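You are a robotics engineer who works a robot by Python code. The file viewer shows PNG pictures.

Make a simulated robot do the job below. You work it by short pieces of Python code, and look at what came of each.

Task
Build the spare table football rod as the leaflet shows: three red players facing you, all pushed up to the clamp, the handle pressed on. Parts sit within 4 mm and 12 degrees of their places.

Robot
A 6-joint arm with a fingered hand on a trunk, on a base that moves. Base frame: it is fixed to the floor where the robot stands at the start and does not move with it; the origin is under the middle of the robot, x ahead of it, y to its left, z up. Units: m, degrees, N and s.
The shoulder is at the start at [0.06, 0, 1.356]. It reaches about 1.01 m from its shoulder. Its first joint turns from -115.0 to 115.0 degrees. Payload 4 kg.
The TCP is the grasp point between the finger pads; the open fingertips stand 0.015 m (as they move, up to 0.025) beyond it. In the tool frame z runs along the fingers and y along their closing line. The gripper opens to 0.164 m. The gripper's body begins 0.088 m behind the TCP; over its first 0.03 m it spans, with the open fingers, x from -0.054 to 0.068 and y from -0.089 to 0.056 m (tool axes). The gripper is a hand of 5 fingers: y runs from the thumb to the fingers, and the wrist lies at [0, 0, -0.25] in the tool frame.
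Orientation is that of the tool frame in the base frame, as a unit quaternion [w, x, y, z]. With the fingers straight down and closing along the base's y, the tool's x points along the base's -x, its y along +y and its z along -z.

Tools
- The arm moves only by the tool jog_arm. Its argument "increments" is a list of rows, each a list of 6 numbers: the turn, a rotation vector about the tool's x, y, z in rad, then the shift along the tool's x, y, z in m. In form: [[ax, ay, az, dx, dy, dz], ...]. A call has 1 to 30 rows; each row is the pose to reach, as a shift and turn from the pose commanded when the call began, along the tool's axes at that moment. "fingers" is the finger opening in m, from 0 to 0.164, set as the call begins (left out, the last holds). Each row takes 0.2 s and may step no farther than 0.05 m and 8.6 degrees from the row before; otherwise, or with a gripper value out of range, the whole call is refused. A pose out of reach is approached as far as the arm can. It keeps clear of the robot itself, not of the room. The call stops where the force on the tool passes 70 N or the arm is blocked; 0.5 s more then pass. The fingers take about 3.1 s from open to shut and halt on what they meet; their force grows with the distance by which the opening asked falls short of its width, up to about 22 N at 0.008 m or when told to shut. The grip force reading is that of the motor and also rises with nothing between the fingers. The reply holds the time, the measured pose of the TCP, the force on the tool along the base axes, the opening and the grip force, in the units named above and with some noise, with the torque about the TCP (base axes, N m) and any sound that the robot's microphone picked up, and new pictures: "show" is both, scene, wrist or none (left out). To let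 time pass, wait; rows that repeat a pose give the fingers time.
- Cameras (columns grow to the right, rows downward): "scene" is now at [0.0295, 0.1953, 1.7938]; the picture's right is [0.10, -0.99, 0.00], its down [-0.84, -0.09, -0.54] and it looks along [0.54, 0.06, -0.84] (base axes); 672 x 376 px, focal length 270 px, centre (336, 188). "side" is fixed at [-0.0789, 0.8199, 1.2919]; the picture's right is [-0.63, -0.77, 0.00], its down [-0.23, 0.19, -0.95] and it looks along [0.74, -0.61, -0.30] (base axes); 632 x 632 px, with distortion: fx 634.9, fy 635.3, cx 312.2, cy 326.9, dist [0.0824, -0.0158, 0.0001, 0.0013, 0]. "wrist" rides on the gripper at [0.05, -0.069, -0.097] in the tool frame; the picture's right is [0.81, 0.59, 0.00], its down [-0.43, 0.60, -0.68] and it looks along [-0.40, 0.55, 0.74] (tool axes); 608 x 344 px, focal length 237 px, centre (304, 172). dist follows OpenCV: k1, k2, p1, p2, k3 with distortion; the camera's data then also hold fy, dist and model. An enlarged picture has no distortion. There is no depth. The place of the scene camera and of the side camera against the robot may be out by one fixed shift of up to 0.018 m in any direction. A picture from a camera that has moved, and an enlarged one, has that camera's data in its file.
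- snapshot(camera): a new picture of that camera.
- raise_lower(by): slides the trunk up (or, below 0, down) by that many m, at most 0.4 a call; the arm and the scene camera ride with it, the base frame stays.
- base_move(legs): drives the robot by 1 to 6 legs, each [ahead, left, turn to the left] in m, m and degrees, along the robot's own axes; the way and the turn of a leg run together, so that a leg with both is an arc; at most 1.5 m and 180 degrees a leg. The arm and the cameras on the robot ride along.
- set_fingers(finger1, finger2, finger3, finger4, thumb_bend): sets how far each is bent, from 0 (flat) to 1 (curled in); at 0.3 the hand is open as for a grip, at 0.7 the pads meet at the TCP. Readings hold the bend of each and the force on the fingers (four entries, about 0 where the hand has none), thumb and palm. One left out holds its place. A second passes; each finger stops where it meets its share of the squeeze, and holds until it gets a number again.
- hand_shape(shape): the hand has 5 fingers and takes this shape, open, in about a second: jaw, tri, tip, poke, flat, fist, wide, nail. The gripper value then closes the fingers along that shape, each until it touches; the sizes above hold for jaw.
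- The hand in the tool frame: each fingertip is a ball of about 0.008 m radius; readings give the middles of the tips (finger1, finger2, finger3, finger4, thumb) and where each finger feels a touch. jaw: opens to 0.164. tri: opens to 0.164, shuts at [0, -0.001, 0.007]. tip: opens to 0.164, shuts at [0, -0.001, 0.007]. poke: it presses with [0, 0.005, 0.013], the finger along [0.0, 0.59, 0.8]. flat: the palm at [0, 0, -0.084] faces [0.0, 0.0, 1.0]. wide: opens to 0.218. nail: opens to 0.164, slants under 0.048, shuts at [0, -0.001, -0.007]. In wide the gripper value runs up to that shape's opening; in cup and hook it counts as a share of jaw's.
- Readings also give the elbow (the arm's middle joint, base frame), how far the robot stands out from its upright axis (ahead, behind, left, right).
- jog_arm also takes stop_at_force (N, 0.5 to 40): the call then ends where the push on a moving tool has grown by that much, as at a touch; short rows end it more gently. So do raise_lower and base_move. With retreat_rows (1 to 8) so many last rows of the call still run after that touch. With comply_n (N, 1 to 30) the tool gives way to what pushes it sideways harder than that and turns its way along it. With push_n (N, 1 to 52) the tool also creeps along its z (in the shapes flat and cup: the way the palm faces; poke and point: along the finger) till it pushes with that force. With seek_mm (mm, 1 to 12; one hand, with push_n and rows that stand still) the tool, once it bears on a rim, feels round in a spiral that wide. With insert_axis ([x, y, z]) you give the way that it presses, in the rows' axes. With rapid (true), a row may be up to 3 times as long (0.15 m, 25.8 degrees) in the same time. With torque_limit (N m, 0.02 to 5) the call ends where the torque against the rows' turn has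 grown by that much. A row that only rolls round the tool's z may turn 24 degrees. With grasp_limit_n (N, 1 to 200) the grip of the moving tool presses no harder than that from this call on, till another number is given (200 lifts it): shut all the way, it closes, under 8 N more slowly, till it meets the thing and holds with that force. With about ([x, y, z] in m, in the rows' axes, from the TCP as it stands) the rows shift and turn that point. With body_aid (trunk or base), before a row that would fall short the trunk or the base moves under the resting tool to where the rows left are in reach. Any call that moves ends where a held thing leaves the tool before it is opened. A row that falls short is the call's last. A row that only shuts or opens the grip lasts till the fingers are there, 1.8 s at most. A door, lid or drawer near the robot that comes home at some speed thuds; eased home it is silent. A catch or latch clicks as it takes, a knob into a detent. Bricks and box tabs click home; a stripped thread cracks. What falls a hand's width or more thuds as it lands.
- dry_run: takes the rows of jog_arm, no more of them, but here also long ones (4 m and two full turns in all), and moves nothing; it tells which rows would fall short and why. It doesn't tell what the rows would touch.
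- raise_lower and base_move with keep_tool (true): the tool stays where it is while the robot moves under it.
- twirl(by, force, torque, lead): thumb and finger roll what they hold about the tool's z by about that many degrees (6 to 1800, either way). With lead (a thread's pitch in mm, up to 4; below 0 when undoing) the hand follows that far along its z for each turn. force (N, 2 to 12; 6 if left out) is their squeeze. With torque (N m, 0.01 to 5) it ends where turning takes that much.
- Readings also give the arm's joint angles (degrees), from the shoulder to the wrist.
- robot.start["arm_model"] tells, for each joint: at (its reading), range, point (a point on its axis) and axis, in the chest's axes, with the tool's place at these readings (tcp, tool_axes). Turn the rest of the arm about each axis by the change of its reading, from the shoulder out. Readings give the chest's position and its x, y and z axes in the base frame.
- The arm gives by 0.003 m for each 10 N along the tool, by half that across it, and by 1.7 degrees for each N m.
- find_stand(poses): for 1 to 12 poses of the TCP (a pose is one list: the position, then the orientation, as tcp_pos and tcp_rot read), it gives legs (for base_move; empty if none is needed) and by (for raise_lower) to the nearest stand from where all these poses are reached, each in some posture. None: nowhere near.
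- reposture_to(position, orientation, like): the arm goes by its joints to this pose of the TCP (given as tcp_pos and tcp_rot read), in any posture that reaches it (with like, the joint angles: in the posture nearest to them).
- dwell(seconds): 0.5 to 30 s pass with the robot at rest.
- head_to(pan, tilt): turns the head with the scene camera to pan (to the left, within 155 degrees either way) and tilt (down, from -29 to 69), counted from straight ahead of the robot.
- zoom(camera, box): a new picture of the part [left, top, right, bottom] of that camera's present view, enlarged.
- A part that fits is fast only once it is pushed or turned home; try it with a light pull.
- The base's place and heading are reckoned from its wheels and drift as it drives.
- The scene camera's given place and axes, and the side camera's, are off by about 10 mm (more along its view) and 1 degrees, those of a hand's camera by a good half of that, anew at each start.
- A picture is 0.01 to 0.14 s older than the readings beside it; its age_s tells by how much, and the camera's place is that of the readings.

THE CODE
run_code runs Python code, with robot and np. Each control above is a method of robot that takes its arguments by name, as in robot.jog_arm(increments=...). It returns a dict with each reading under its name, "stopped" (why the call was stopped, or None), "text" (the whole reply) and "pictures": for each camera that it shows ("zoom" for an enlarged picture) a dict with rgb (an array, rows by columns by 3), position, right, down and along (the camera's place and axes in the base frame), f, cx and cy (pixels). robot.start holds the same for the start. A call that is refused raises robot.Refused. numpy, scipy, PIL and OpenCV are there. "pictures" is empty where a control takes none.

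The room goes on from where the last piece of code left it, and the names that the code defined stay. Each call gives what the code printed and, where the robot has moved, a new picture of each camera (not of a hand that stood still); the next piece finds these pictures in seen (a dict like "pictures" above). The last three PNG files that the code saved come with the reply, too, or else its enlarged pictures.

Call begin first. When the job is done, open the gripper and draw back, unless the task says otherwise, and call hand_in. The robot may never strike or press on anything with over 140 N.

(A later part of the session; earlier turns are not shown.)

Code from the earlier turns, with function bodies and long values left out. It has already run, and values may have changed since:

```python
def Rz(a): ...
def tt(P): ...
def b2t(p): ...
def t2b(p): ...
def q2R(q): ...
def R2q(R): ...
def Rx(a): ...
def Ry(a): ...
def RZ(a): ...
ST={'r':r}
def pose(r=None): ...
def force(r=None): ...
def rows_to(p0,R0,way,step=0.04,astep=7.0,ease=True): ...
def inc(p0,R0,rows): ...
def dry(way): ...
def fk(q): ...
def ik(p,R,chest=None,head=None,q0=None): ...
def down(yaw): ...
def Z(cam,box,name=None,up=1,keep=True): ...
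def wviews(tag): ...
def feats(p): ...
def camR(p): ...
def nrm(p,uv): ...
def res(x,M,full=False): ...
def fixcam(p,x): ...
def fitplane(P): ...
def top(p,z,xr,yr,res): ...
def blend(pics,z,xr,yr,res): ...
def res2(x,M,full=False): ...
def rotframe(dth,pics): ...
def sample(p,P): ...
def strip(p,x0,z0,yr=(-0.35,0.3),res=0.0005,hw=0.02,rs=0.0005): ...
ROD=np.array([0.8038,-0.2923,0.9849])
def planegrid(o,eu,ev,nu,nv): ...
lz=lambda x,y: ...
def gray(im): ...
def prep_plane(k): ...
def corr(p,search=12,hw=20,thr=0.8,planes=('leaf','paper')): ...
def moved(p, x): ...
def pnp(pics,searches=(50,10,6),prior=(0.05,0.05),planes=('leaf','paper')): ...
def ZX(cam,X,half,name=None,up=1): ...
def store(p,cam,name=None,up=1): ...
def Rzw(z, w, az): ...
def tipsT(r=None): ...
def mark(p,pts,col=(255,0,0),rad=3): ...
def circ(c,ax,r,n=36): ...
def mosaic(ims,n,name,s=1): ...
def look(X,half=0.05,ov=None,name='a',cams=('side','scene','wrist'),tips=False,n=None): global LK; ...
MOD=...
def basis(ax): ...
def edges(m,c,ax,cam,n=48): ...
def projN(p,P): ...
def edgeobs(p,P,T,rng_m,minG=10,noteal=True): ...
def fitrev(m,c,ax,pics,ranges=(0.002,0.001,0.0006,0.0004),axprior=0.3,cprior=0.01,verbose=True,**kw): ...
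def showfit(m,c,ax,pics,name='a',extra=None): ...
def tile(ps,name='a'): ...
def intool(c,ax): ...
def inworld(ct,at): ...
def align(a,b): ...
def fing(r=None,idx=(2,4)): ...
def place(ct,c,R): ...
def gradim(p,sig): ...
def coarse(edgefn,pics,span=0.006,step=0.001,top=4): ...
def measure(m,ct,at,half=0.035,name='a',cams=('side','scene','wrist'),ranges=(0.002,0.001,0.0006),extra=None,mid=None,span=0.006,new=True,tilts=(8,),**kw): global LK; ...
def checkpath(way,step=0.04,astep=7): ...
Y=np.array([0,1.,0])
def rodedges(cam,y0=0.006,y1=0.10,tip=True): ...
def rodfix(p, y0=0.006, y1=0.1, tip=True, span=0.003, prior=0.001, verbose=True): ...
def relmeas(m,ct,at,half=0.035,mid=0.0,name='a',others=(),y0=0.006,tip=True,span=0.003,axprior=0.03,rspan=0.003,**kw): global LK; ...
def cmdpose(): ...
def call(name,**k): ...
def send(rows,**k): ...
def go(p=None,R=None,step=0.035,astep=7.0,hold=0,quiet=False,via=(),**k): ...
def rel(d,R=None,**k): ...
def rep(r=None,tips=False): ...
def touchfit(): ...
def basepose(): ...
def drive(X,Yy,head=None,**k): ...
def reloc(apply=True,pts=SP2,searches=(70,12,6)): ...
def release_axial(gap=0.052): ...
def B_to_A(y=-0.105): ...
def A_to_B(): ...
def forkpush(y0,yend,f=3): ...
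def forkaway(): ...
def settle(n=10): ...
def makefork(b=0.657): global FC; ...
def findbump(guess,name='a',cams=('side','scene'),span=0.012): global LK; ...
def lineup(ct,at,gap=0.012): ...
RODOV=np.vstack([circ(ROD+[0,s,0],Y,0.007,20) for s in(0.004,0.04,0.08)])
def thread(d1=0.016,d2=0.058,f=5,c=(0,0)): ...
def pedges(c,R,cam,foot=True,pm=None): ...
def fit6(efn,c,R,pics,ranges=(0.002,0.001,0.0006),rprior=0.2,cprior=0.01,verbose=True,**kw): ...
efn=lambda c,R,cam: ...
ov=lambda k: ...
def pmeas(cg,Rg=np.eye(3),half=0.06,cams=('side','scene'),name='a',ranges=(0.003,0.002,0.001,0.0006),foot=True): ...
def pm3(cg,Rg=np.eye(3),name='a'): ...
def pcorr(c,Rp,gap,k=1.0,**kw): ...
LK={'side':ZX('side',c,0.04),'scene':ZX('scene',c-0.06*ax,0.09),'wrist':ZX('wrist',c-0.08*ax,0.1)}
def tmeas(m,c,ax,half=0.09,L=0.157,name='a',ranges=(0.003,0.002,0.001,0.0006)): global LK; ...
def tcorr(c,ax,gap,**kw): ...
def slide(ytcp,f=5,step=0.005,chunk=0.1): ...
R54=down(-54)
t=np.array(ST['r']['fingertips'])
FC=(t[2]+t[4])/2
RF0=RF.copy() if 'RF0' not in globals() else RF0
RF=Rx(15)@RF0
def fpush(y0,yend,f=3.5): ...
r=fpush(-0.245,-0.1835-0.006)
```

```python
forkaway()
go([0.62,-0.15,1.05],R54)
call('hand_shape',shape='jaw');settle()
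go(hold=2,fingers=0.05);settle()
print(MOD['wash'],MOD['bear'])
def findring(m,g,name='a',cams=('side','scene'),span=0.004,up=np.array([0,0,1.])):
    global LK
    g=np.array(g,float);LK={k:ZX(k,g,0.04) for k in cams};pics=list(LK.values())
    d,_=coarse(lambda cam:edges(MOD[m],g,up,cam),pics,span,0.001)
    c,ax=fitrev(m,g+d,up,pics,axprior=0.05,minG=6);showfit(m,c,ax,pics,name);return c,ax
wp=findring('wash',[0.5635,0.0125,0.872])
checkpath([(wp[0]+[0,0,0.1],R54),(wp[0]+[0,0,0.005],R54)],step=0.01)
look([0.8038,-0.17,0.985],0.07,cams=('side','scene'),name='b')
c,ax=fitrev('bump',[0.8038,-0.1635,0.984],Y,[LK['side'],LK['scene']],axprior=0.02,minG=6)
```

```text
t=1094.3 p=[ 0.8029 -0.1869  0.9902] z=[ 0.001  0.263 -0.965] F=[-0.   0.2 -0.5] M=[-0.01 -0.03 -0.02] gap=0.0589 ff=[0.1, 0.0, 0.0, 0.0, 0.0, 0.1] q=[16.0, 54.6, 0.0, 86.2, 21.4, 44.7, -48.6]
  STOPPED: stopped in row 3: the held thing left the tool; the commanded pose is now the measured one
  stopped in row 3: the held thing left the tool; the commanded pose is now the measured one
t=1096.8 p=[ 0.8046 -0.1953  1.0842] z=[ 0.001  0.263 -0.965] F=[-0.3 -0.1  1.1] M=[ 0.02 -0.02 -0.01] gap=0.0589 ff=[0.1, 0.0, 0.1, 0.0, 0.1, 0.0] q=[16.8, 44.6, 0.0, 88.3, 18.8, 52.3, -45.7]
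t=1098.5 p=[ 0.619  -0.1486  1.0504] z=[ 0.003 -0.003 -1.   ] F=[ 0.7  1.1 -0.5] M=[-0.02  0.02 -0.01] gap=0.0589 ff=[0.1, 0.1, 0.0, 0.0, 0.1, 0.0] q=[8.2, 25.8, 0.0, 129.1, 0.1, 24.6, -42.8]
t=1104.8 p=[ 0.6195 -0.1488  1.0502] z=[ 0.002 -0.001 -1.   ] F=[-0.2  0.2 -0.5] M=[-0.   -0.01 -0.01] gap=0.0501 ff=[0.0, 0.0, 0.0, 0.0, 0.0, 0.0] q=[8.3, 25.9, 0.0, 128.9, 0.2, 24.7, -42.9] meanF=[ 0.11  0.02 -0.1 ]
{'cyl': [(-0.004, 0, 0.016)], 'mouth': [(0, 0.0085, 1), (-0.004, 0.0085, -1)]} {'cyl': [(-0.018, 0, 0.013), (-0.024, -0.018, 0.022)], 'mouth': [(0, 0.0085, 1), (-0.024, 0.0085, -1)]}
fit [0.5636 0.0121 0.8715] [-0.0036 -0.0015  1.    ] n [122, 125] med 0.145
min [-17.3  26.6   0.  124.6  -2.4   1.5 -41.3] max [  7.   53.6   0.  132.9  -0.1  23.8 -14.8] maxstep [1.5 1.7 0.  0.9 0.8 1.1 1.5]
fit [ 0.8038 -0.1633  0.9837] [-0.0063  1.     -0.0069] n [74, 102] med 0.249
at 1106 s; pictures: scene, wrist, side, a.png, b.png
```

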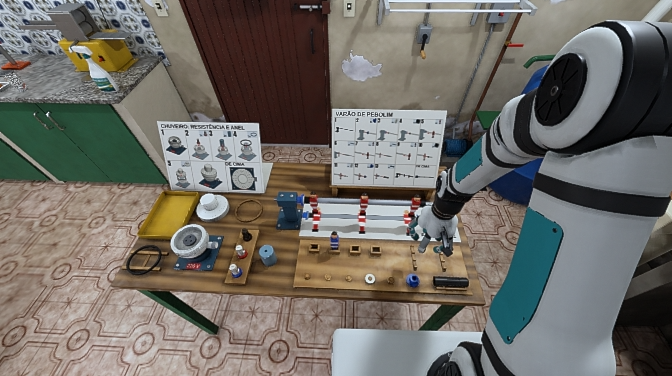

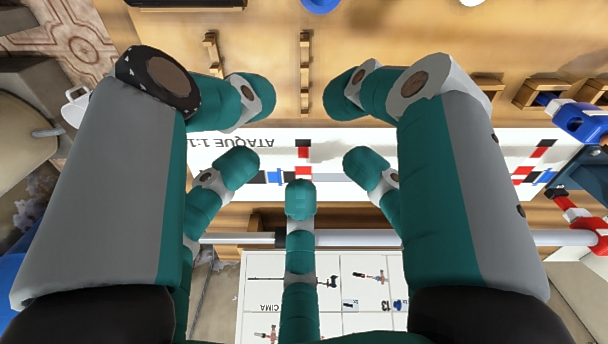

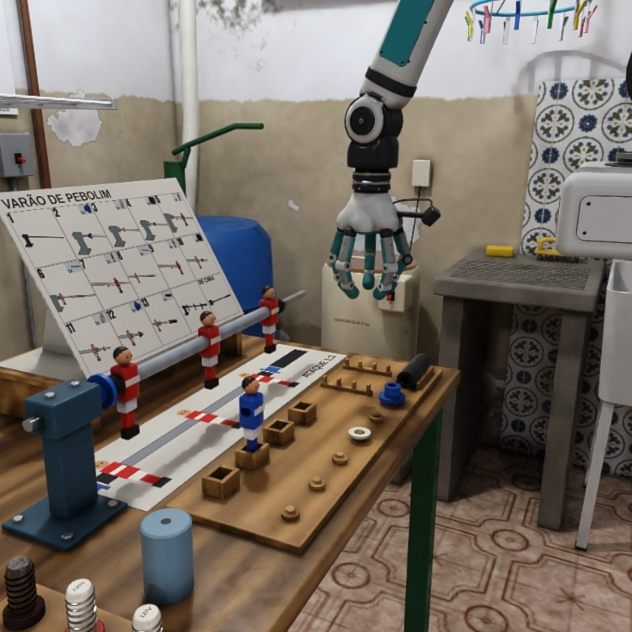

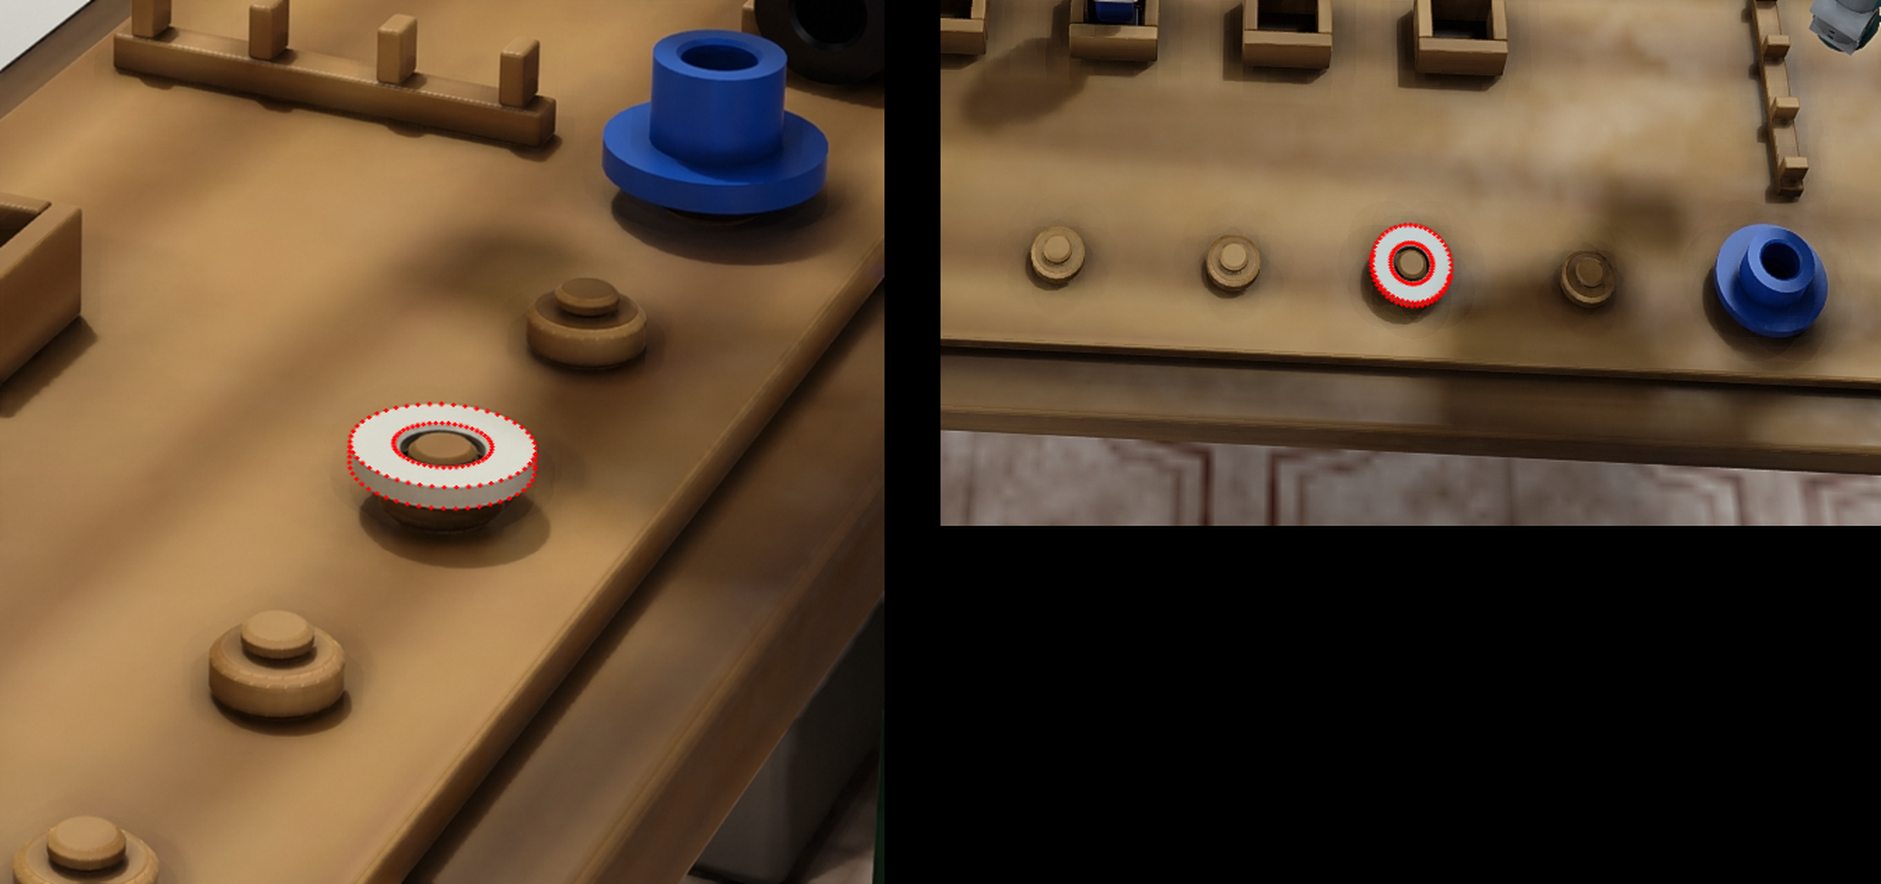

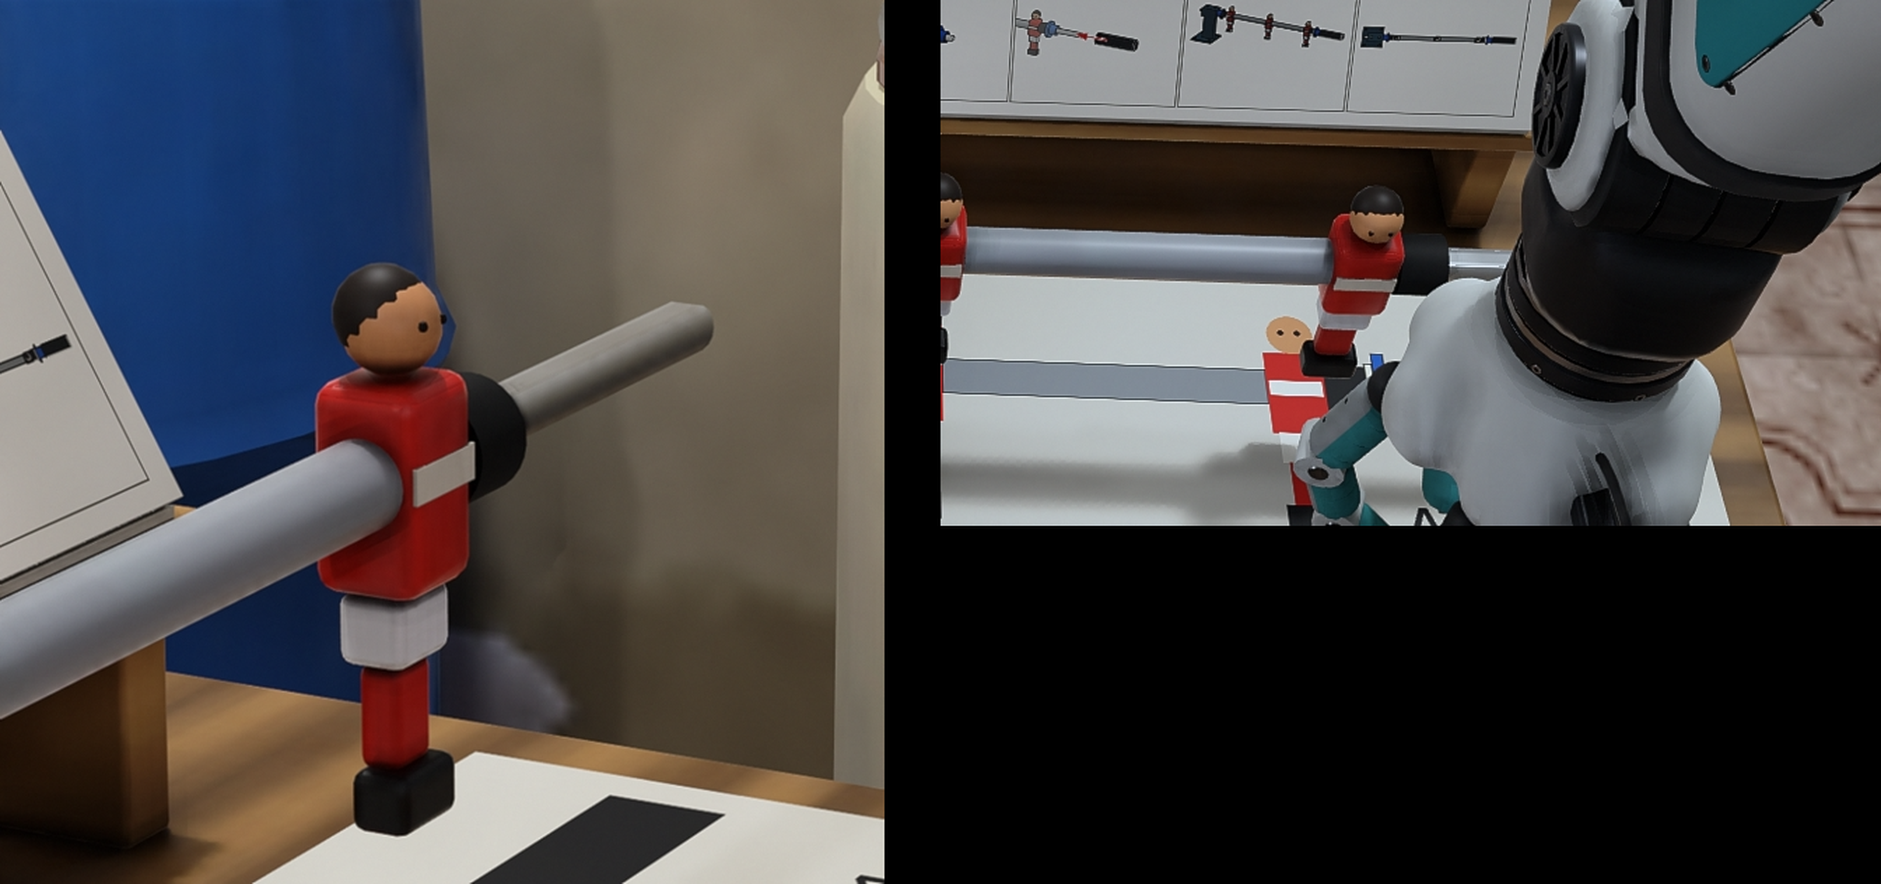

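```python
go([0.60,-0.05,0.98],R54)
call('raise_lower',by=-0.09,keep_tool=True);rep()
pg=wp[0]+[0,0,-0.002+0.0068]
checkpath([(pg+[0,0,0.06],R54),(pg,R54)],step=0.01)
go(pg+[0,0,0.06],R54,step=0.025)
go(pg+[0,0,0.025],R54,step=0.012)
r=go(pg,R54,step=0.003,stop_at_force=2.5);call('dwell',seconds=0.6);rep(tips=True)
print(pg,tipsT().mean(0))
look(wp[0],0.045,tips=True)
```

```text
t=1107.3 p=[ 0.601  -0.0486  0.9796] z=[ 0.002 -0.001 -1.   ] F=[0.4 0.1 0.8] M=[ 0.02 -0.01 -0.04] gap=0.0501 ff=[0.1, 0.1, 0.0, 0.1, 0.0, 0.1] q=[-6.5, 36.1, 0.0, 129.3, -0.3, 14.1, -27.7]
t=1109.2 p=[ 0.6013 -0.0483  0.9801] z=[ 0.002 -0.001 -1.   ] F=[-0.1  0.4  0.2] M=[ 0.02 -0.01  0.  ] gap=0.0501 ff=[0.1, 0.0, 0.0, 0.0, 0.1, 0.0] q=[-6.5, 21.6, 0.0, 132.2, -0.1, 25.7, -27.9]
min [-17.1  22.7   0.  131.5  -0.2   9.9 -26.4] max [ -7.8  38.4   0.  134.5  -0.1  24.7 -17.2] maxstep [1.2 1.6 0.  0.5 0.1 1.2 1.2]
t=1110.5 p=[0.5635 0.0102 0.9375] z=[ 0.003 -0.003 -1.   ] F=[ 0.4 -0.1  0. ] M=[-0.05  0.03 -0.02] gap=0.0501 ff=[0.1, 0.1, 0.0, 0.0, 0.0, 0.0] q=[-17.0, 26.9, 0.0, 135.2, -0.6, 17.4, -16.9]
t=1111.5 p=[0.5632 0.0107 0.9007] z=[ 0.002 -0.001 -1.   ] F=[1.  0.5 0.3] M=[-0.02 -0.04 -0.04] gap=0.0501 ff=[0.0, 0.1, 0.0, 0.0, 0.1, 0.1] q=[-17.0, 33.2, 0.0, 133.7, -0.4, 12.6, -17.0]
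t=1113.6 p=[0.5637 0.0122 0.8775] z=[ 0.002 -0.001 -1.   ] F=[ 0.4 -0.3 -0.4] M=[ 0.   -0.01 -0.02] gap=0.0501 ff=[0.0, 0.0, 0.1, 0.0, 0.1, 0.0] q=[-17.0, 37.9, 0.0, 132.0, -0.5, 9.7, -16.9]
t=1114.2 p=[0.5637 0.0122 0.8778] z=[ 0.002 -0.001 -1.   ] F=[ 0.1 -0.4 -0.1] M=[-0.01  0.05 -0.02] gap=0.0501 ff=[0.0, 0.0, 0.1, 0.0, 0.0, 0.0] q=[-17.0, 37.8, 0.0, 132.0, -0.5, 9.7, -16.9]
  bend=[0.58, 0.58, 0.58, 0.58, 0.58] tips=[[0.0315, -0.01, 0.0059], [0.0204, 0.0271, 0.0069], [-0.0192, 0.0264, 0.0074], [-0.031, -0.0096, 0.0062], [-0.0002, -0.0338, 0.0074]] touch=None meanF=[-0.08  0.29  0.13]
[0.5636 0.0121 0.8763] [0.5636 0.0124 0.871 ]
at 1114 s; pictures: scene, wrist, side, a.png
```

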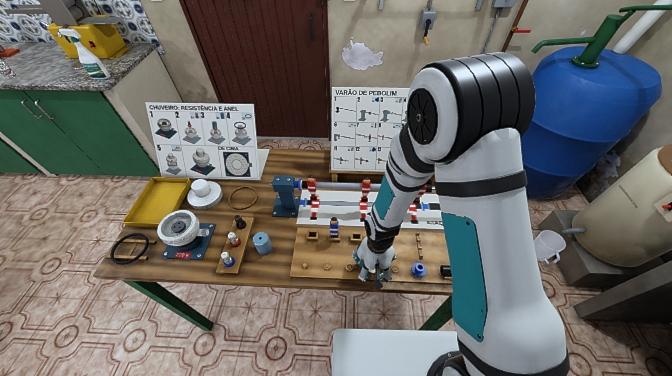

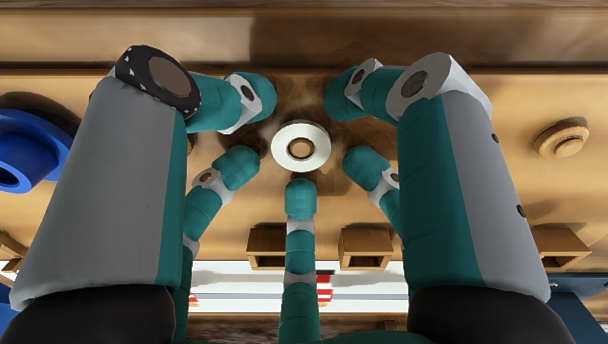

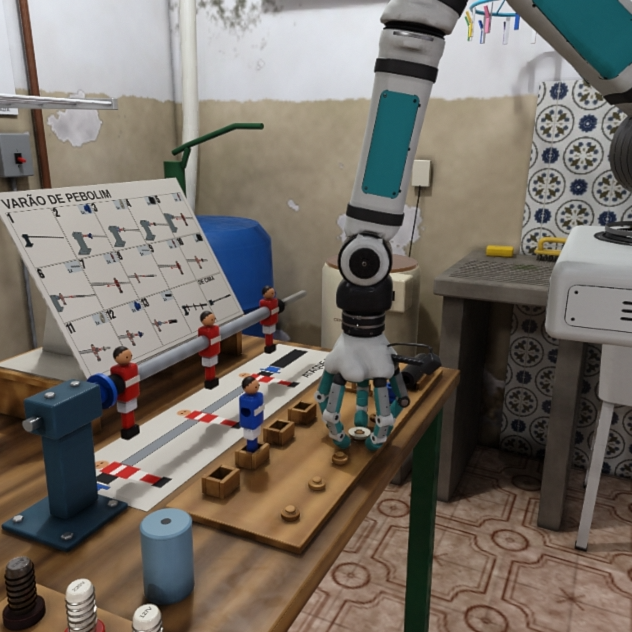

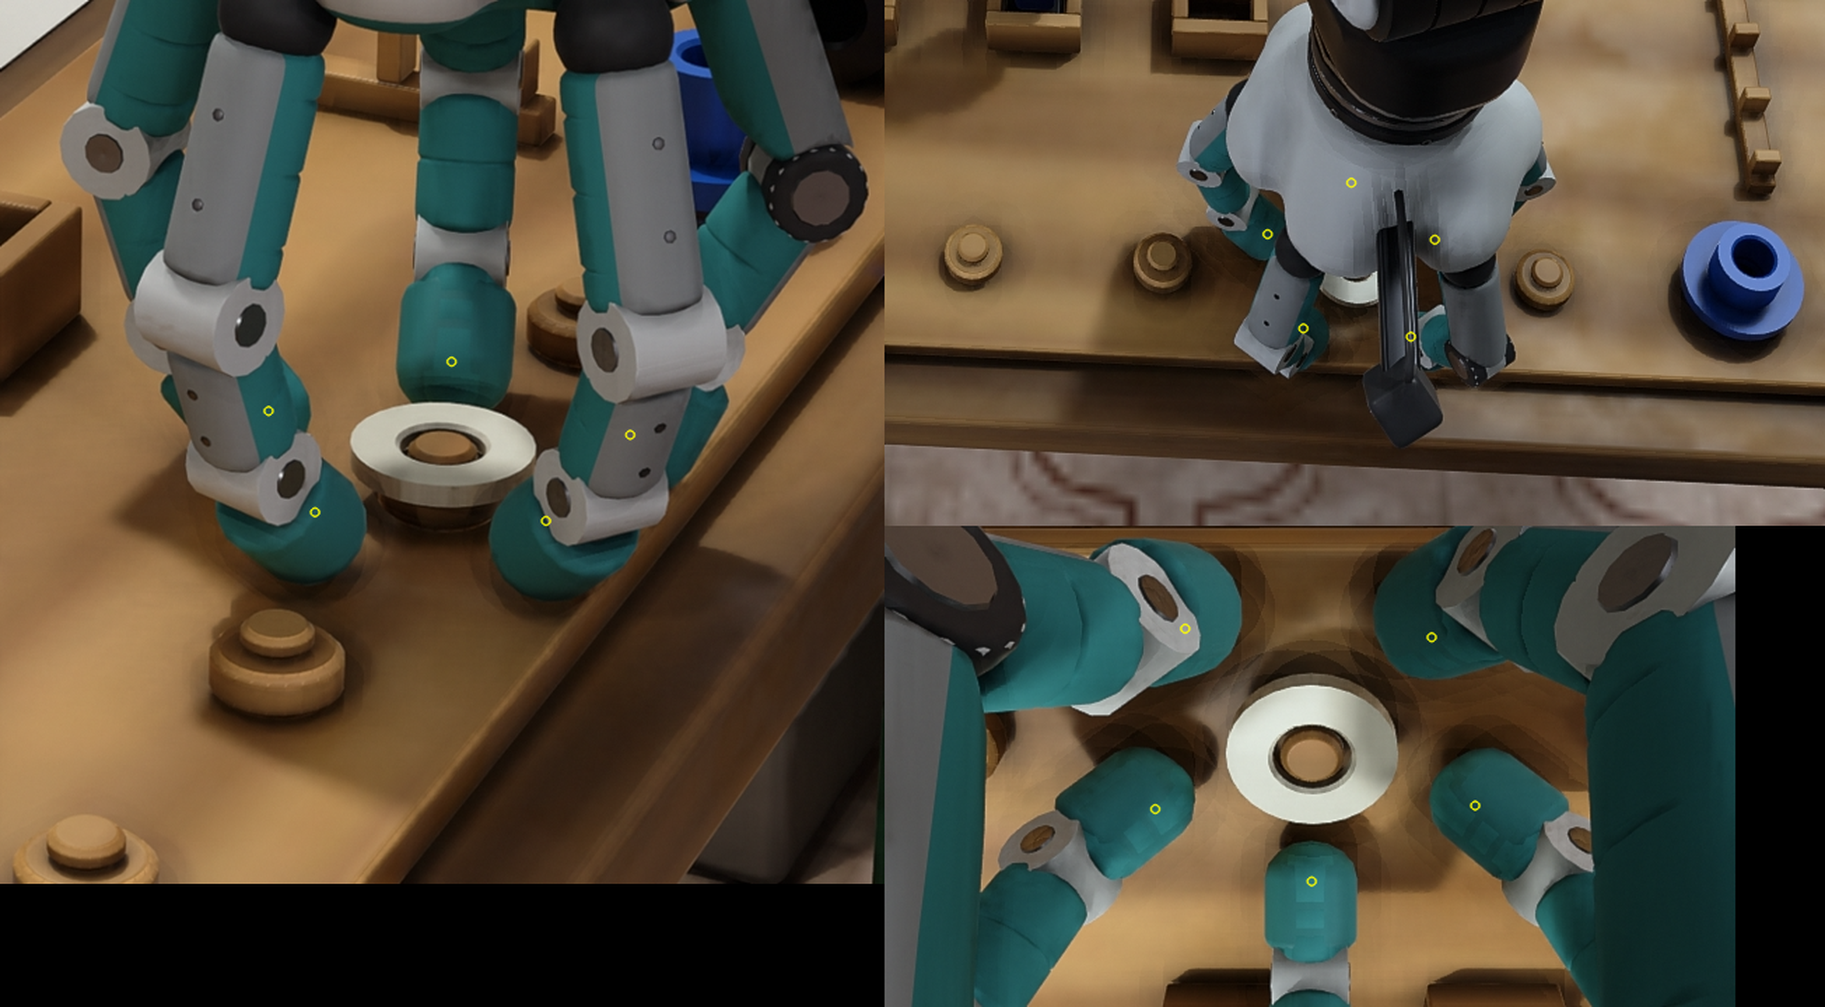

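```python
c,ax=fitrev('wash',wp[0],np.array([0,0,1.]),[LK['wrist']],axprior=0.01)
ci=intool(c,ax)[0];print('washer top in tool',ci)
dz=np.clip(0.0047-ci[2],-0.002,0.001);print(dz)
rel([0,0,dz],hold=2,step=0.001,stop_at_force=3)
LK['wrist']=ZX('wrist',wp[0],0.045)
c,ax=fitrev('wash',wp[0],np.array([0,0,1.]),[LK['wrist']],axprior=0.01);print('washer top in tool',intool(c,ax)[0])
```

```text
fit [0.5627 0.0125 0.8708] [-0.0013  0.0005  1.    ] n [110] med 0.047
washer top in tool [ 0.0009 -0.0007  0.007 ]
-0.002
t=1115.3 p=[0.5648 0.012  0.8749] z=[ 0.002 -0.001 -1.   ] F=[ 0.6 -1.   1.6] M=[-0.01 -0.04  0.03] gap=0.0499 ff=[0.3, 0.0, 0.2, 0.2, 0.1, 0.0] q=[-17.1, 38.1, 0.0, 131.9, -0.6, 9.6, -16.8]
  STOPPED: stopped in row 3: the force on the tool changed by as much as was asked; the commanded pose now lies on the row's line, as far along as the tool got
  stopped in row 3: the force on the tool changed by as much as was asked; the commanded pose now lies on the row's line, as far along as the tool got
fit [0.5631 0.0125 0.87  ] [-0.0032  0.0011  1.    ] n [111] med 0.044
washer top in tool [ 0.0013 -0.0011  0.0049]
at 1115 s; pictures: scene, wrist, side, 1565_zoom.png
```

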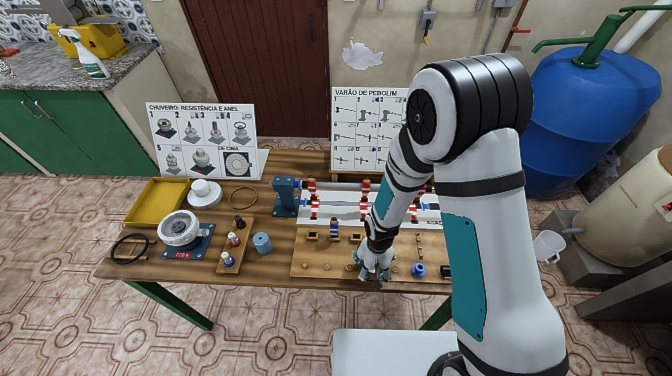

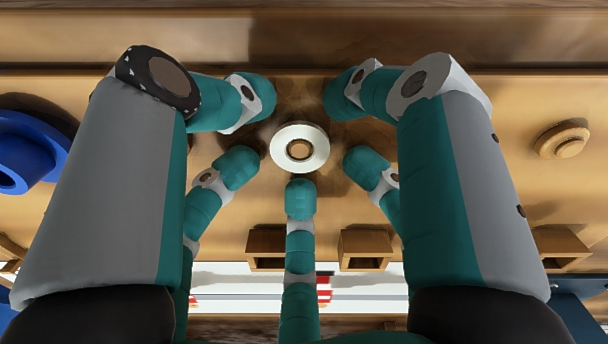

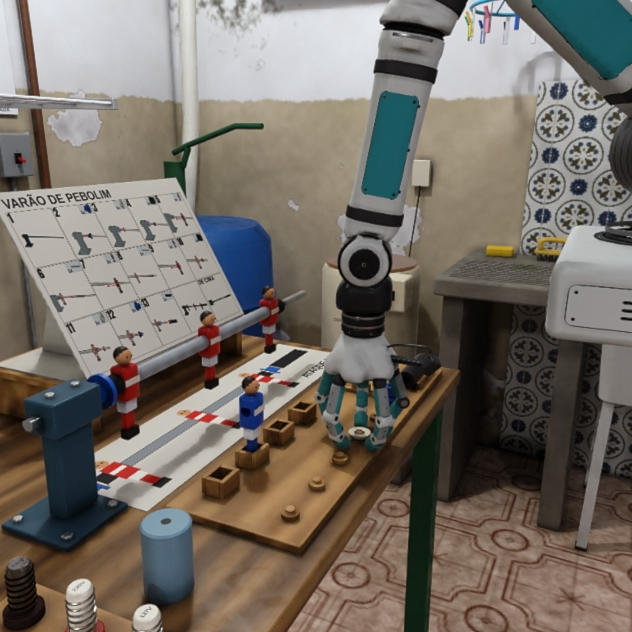

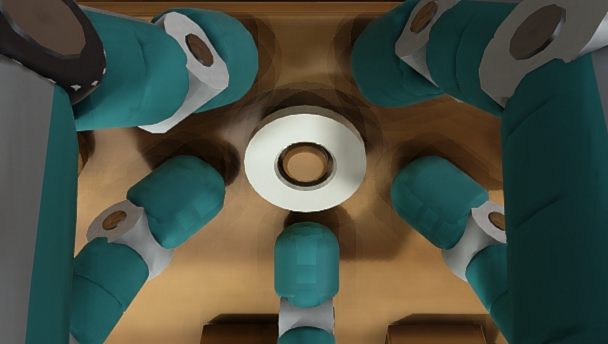

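```python
print(cmdpose()[0])
rel([-0.001,0,0.0013],hold=2)
go(hold=2,fingers=0.0,grasp_limit_n=8);settle();rep(tips=True);touchfit()
r=rel([0,0,0.012],step=0.002,stop_at_force=3)
if not r['stopped']: rel([0,0,0.04],step=0.015)
rep(tips=True);tf=touchfit()
ctW=np.array([tf[0],tf[1],0.0085]);atW=np.array([0,0,1.])
ct2,at2=measure('wash',ctW,atW,half=0.04,span=0.002,tilts=(4,),cams=('side','wrist'))
```

```text
[0.5648 0.012  0.8749]
t=1116.0 p=[0.5623 0.0112 0.8769] z=[ 0.002 -0.001 -1.   ] F=[-0.1  0.   0.5] M=[-0.01 -0.04  0.02] gap=0.0505 ff=[0.0, 0.1, 0.0, 0.0, 0.0, 0.0] q=[-17.1, 37.8, 0.0, 132.2, -0.6, 9.5, -16.8] meanF=[ 0.41 -0.29  0.09]
t=1117.6 p=[0.5624 0.0113 0.8769] z=[ 0.002 -0.001 -1.   ] F=[ 0.9  0.2 -0.1] M=[ 0.01  0.   -0.03] gap=0.0257 ff=[6.4, 7.0, 6.9, 6.8, 6.7, 0.1] q=[-17.1, 37.8, 0.0, 132.2, -0.6, 9.5, -16.8] meanF=[0.15 0.1  0.38]
t=1118.8 p=[0.5625 0.0112 0.877 ] z=[ 0.002 -0.001 -1.   ] F=[ 0.7 -0.4  0.1] M=[-0.04 -0.    0.01] gap=0.0257 ff=[6.8, 7.2, 7.3, 7.2, 7.1, 0.1] q=[-17.1, 37.8, 0.0, 132.2, -0.6, 9.5, -16.8]
  bend=[0.64, 0.63, 0.64, 0.64, 0.64] tips=[[0.02, -0.0066, 0.0062], [0.013, 0.0166, 0.007], [-0.012, 0.0178, 0.0073], [-0.0187, -0.0069, 0.0069], [0.0001, -0.0202, 0.0062]] touch=[[0.0152, -0.0044, 0.0056], [0.0101, 0.0125, 0.0074], [-0.0089, 0.0117, 0.007], [-0.014, -0.0052, 0.0072], [-0.0006, -0.0149, 0.0063]] meanF=[-0.37 -0.26  0.06]
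touch centre [0.0007 0.0002] z 0.0067 tilt deg [-1.9  2.2] R 0.0153
t=1120.5 p=[0.5627 0.0121 0.8886] z=[ 0.002 -0.001 -1.   ] F=[ 0.3 -1.2  0.5] M=[0.   0.03 0.  ] gap=0.0257 ff=[6.8, 7.2, 7.2, 7.4, 7.1, 0.1] q=[-17.1, 35.6, 0.0, 132.9, -0.5, 11.0, -16.9]
t=1121.6 p=[0.5624 0.0118 0.9291] z=[-0.004 -0.002 -1.   ] F=[0.3 0.9 0.4] M=[-0.01  0.02  0.02] gap=0.0257 ff=[6.8, 7.2, 7.2, 7.2, 7.2, 0.0] q=[-17.1, 28.6, 0.0, 134.5, 0.0, 16.9, -17.8]
t=1121.6 p=[0.5624 0.0118 0.9291] z=[-0.004 -0.002 -1.   ] F=[0.3 0.9 0.4] M=[-0.01  0.02  0.02] gap=0.0257 ff=[6.8, 7.2, 7.2, 7.2, 7.2, 0.0] q=[-17.1, 28.6, 0.0, 134.5, 0.0, 16.9, -17.8]
  bend=[0.64, 0.63, 0.64, 0.64, 0.64] tips=[[0.02, -0.0066, 0.0062], [0.013, 0.0166, 0.007], [-0.012, 0.0178, 0.0073], [-0.0187, -0.0069, 0.0069], [0.0001, -0.0202, 0.0062]] touch=[[0.0144, -0.0045, 0.0064], [0.0106, 0.0126, 0.0073], [-0.0093, 0.0116, 0.0076], [-0.0143, -0.0047, 0.008], [-0.001, -0.0148, 0.0064]]
touch centre [0.0004 0.0005] z 0.0071 tilt deg [-2.5  2. ] R 0.0153
fit [0.5623 0.0138 0.9207] [-0.0334 -0.0001 -0.9994] n [61, 60] med 0.134
in tool [0.0016 0.0011 0.0084] [ 0.0188 -0.0226  0.9996] moved mm [ 1.2  0.6 -0.1] deg 1.7
at 1122 s; pictures: scene, wrist, side, a.png
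```

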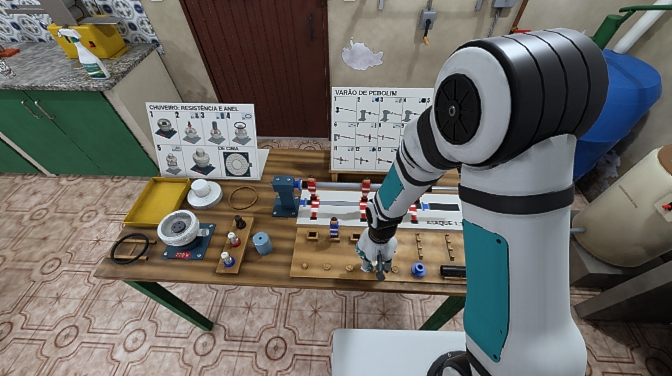

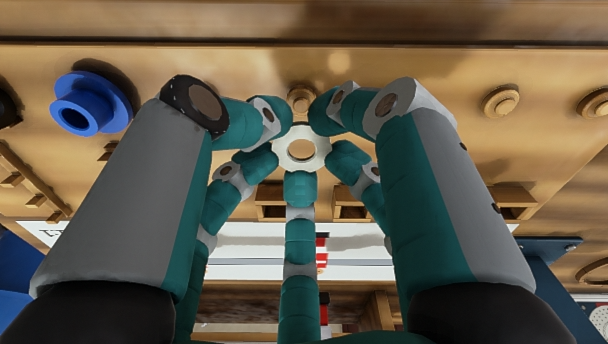

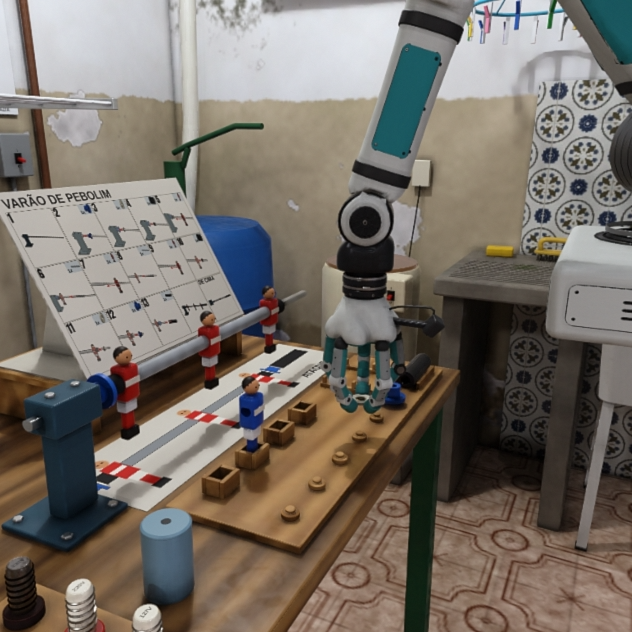

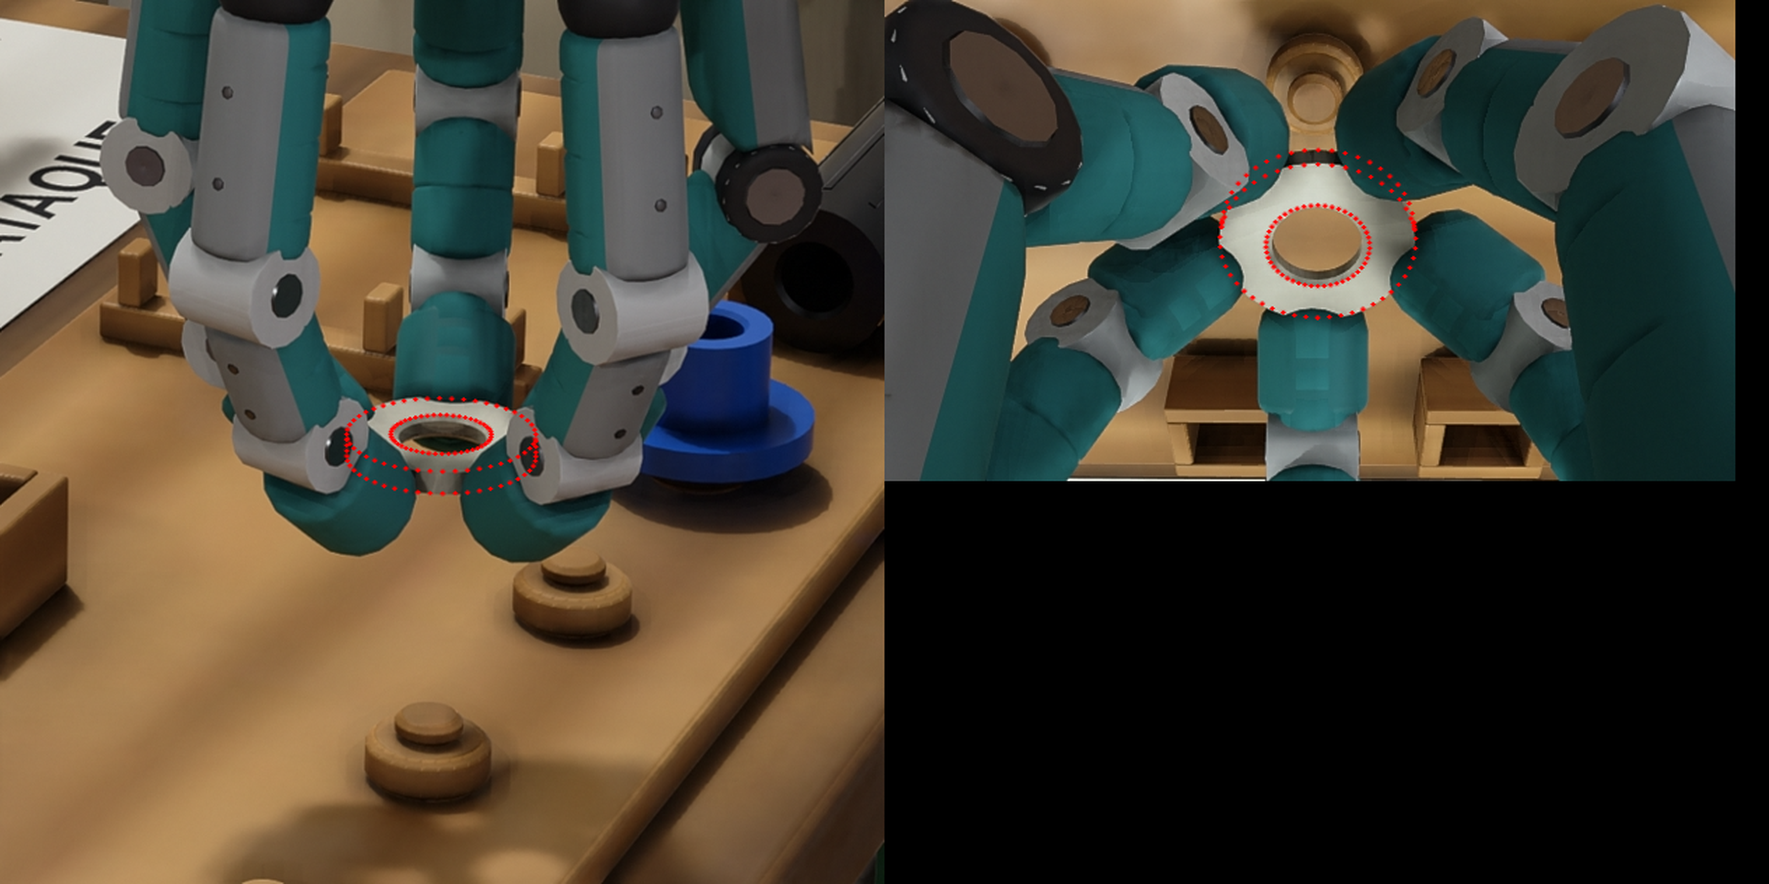

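```python
ctW=np.array([0.0007,0.0006,0.0086]);atW=np.array([0.01,-0.01,1.]);atW/=np.linalg.norm(atW)
go([0.60,-0.05,1.0],R54,step=0.025)
call('raise_lower',by=float(1.356-b2t(ST['r']['chest position'])[2]),keep_tool=True);rep()
A_to_B()
lineup(ctW,atW,0.014)
rep(tips=True);touchfit()
ct2,at2=measure('wash',ctW,atW,half=0.035,span=0.003,tilts=(4,),cams=('side','scene','wrist'),extra=RODOV)
print((inworld(ct2,at2)[0]-ROD)*1000)
```

```text
t=1123.0 p=[ 0.5994 -0.0509  0.9992] z=[-0.006 -0.001 -1.   ] F=[-0.2  0.3 -0.3] M=[0.01 0.03 0.01] gap=0.0257 ff=[6.8, 7.3, 7.3, 7.3, 7.0, 0.1] q=[-6.3, 18.7, 0.0, 132.5, 0.1, 28.9, -28.8]
t=1124.8 p=[ 0.5991 -0.0509  0.9998] z=[-0.004 -0.002 -1.   ] F=[-1.6  0.8 -0.1] M=[ 0.01 -0.04  0.01] gap=0.026 ff=[6.8, 7.8, 7.1, 7.9, 7.5, 0.1] q=[-6.3, 33.2, 0.0, 130.2, 0.0, 16.7, -28.6]
t=1127.4 p=[ 0.6188 -0.3116  1.097 ] z=[-0.002  0.007 -1.   ] F=[ 1.   0.9 -0.4] M=[ 0.01  0.02 -0.02] gap=0.0258 ff=[6.8, 7.3, 6.6, 7.4, 6.9, 0.0] q=[29.6, 24.6, 0.0, 120.3, 0.9, 35.1, -65.0]
t=1134.9 p=[ 0.6199 -0.313   1.0977] z=[-0.002  0.004 -1.   ] F=[-1.2  0.1 -0.5] M=[-0.02 -0.04  0.01] gap=0.0263 ff=[7.2, 7.0, 7.9, 7.0, 7.7, 0.0] q=[-17.2, 23.2, 0.0, 123.1, 0.7, 33.6, -18.0]
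base [ 0.1508 -0.4531  1.3902]
t=1141.8 p=[ 0.6189 -0.3097  1.0948] z=[-0.002  0.004 -1.   ] F=[ 0.8 -0.   0.4] M=[0.   0.03 0.02] gap=0.0254 ff=[5.9, 8.0, 7.0, 7.2, 7.7, 0.1] q=[-46.8, 43.1, 0.0, 87.9, 0.4, 48.7, 11.9]
base [ 0.157  -0.7648  1.3902]
t=1145.9 p=[ 0.7198 -0.3602  1.0619] z=[ 0.     0.869 -0.496] F=[-1.1  0.5 -0.3] M=[ 0.04  0.03 -0.01] gap=0.0262 ff=[6.6, 8.0, 7.2, 7.6, 7.9, 0.1] q=[-18.6, 54.5, 0.0, 97.8, 92.5, 54.8, -4.1]
t=1150.7 p=[ 0.7194 -0.3601  1.0623] z=[ 0.001  0.867 -0.498] F=[-0.9 -0.7 -0.2] M=[-0.02 -0.    0.  ] gap=0.0253 ff=[7.2, 7.9, 7.1, 7.1, 7.7, 0.1] q=[-18.6, 22.9, 0.0, 100.2, 72.8, 58.5, 31.0]
reloc n 438 med mm 0.13 shift mm [ 0.6 -3.8] yaw -0.214
base [ 0.1556 -0.7661  1.1761]
t=1153.3 p=[ 0.802  -0.3372  0.9868] z=[-0.002  1.    -0.017] F=[-0.3 -0.5  0.2] M=[-0.05  0.01 -0.01] gap=0.0256 ff=[7.3, 7.9, 7.0, 8.0, 7.7, 0.1] q=[-15.5, 51.8, 0.0, 83.9, 101.5, 77.8, 6.8]
t=1155.2 p=[ 0.8047 -0.3145  0.986 ] z=[-0.002  1.    -0.012] F=[0.  0.3 0. ] M=[ 0.04 -0.05  0.  ] gap=0.0256 ff=[7.2, 8.0, 7.3, 7.6, 7.5, 0.1] q=[-17.4, 52.7, 0.0, 82.2, 102.8, 76.5, 7.5]
t=1156.0 p=[ 0.8047 -0.3145  0.9859] z=[-0.002  1.    -0.012] F=[-0.1 -1.3  0. ] M=[0.   0.01 0.  ] gap=0.0261 ff=[7.2, 8.0, 7.4, 7.9, 8.0, 0.1] q=[-17.4, 52.7, 0.0, 82.2, 102.8, 76.5, 7.5] meanF=[-0.26 -0.05 -0.22]
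t=1156.0 p=[ 0.8047 -0.3145  0.9859] z=[-0.002  1.    -0.012] F=[-0.1 -1.3  0. ] M=[0.   0.01 0.  ] gap=0.0261 ff=[7.2, 8.0, 7.4, 7.9, 8.0, 0.1] q=[-17.4, 52.7, 0.0, 82.2, 102.8, 76.5, 7.5]
  bend=[0.64, 0.63, 0.64, 0.64, 0.64] tips=[[0.02, -0.0066, 0.0062], [0.0132, 0.0174, 0.0059], [-0.0133, 0.0168, 0.006], [-0.0187, -0.0066, 0.0065], [0.0006, -0.0194, 0.0063]] touch=[[0.0146, -0.0053, 0.0057], [0.0102, 0.0136, 0.006], [-0.0084, 0.0129, 0.0064], [-0.0139, -0.0052, 0.0069], [-0.0004, -0.0136, 0.0057]] meanF=[-0.26 -0.05 -0.22]
touch centre [0.0007 0.0012] z 0.0061 tilt deg [-2.1  0.7] R 0.0153
fit [ 0.8048 -0.3058  0.985 ] [ 0.0464  0.9987 -0.0204] n [35, 34, 57] med 0.221
in tool [-0.0004  0.0007  0.0087] [0.0345 0.0352 0.9988] moved mm [-1.1  0.1  0.1] deg 2.9
[  0.9783 -13.4528   0.0904]
at 1156 s; pictures: scene, wrist, side, a.png
```

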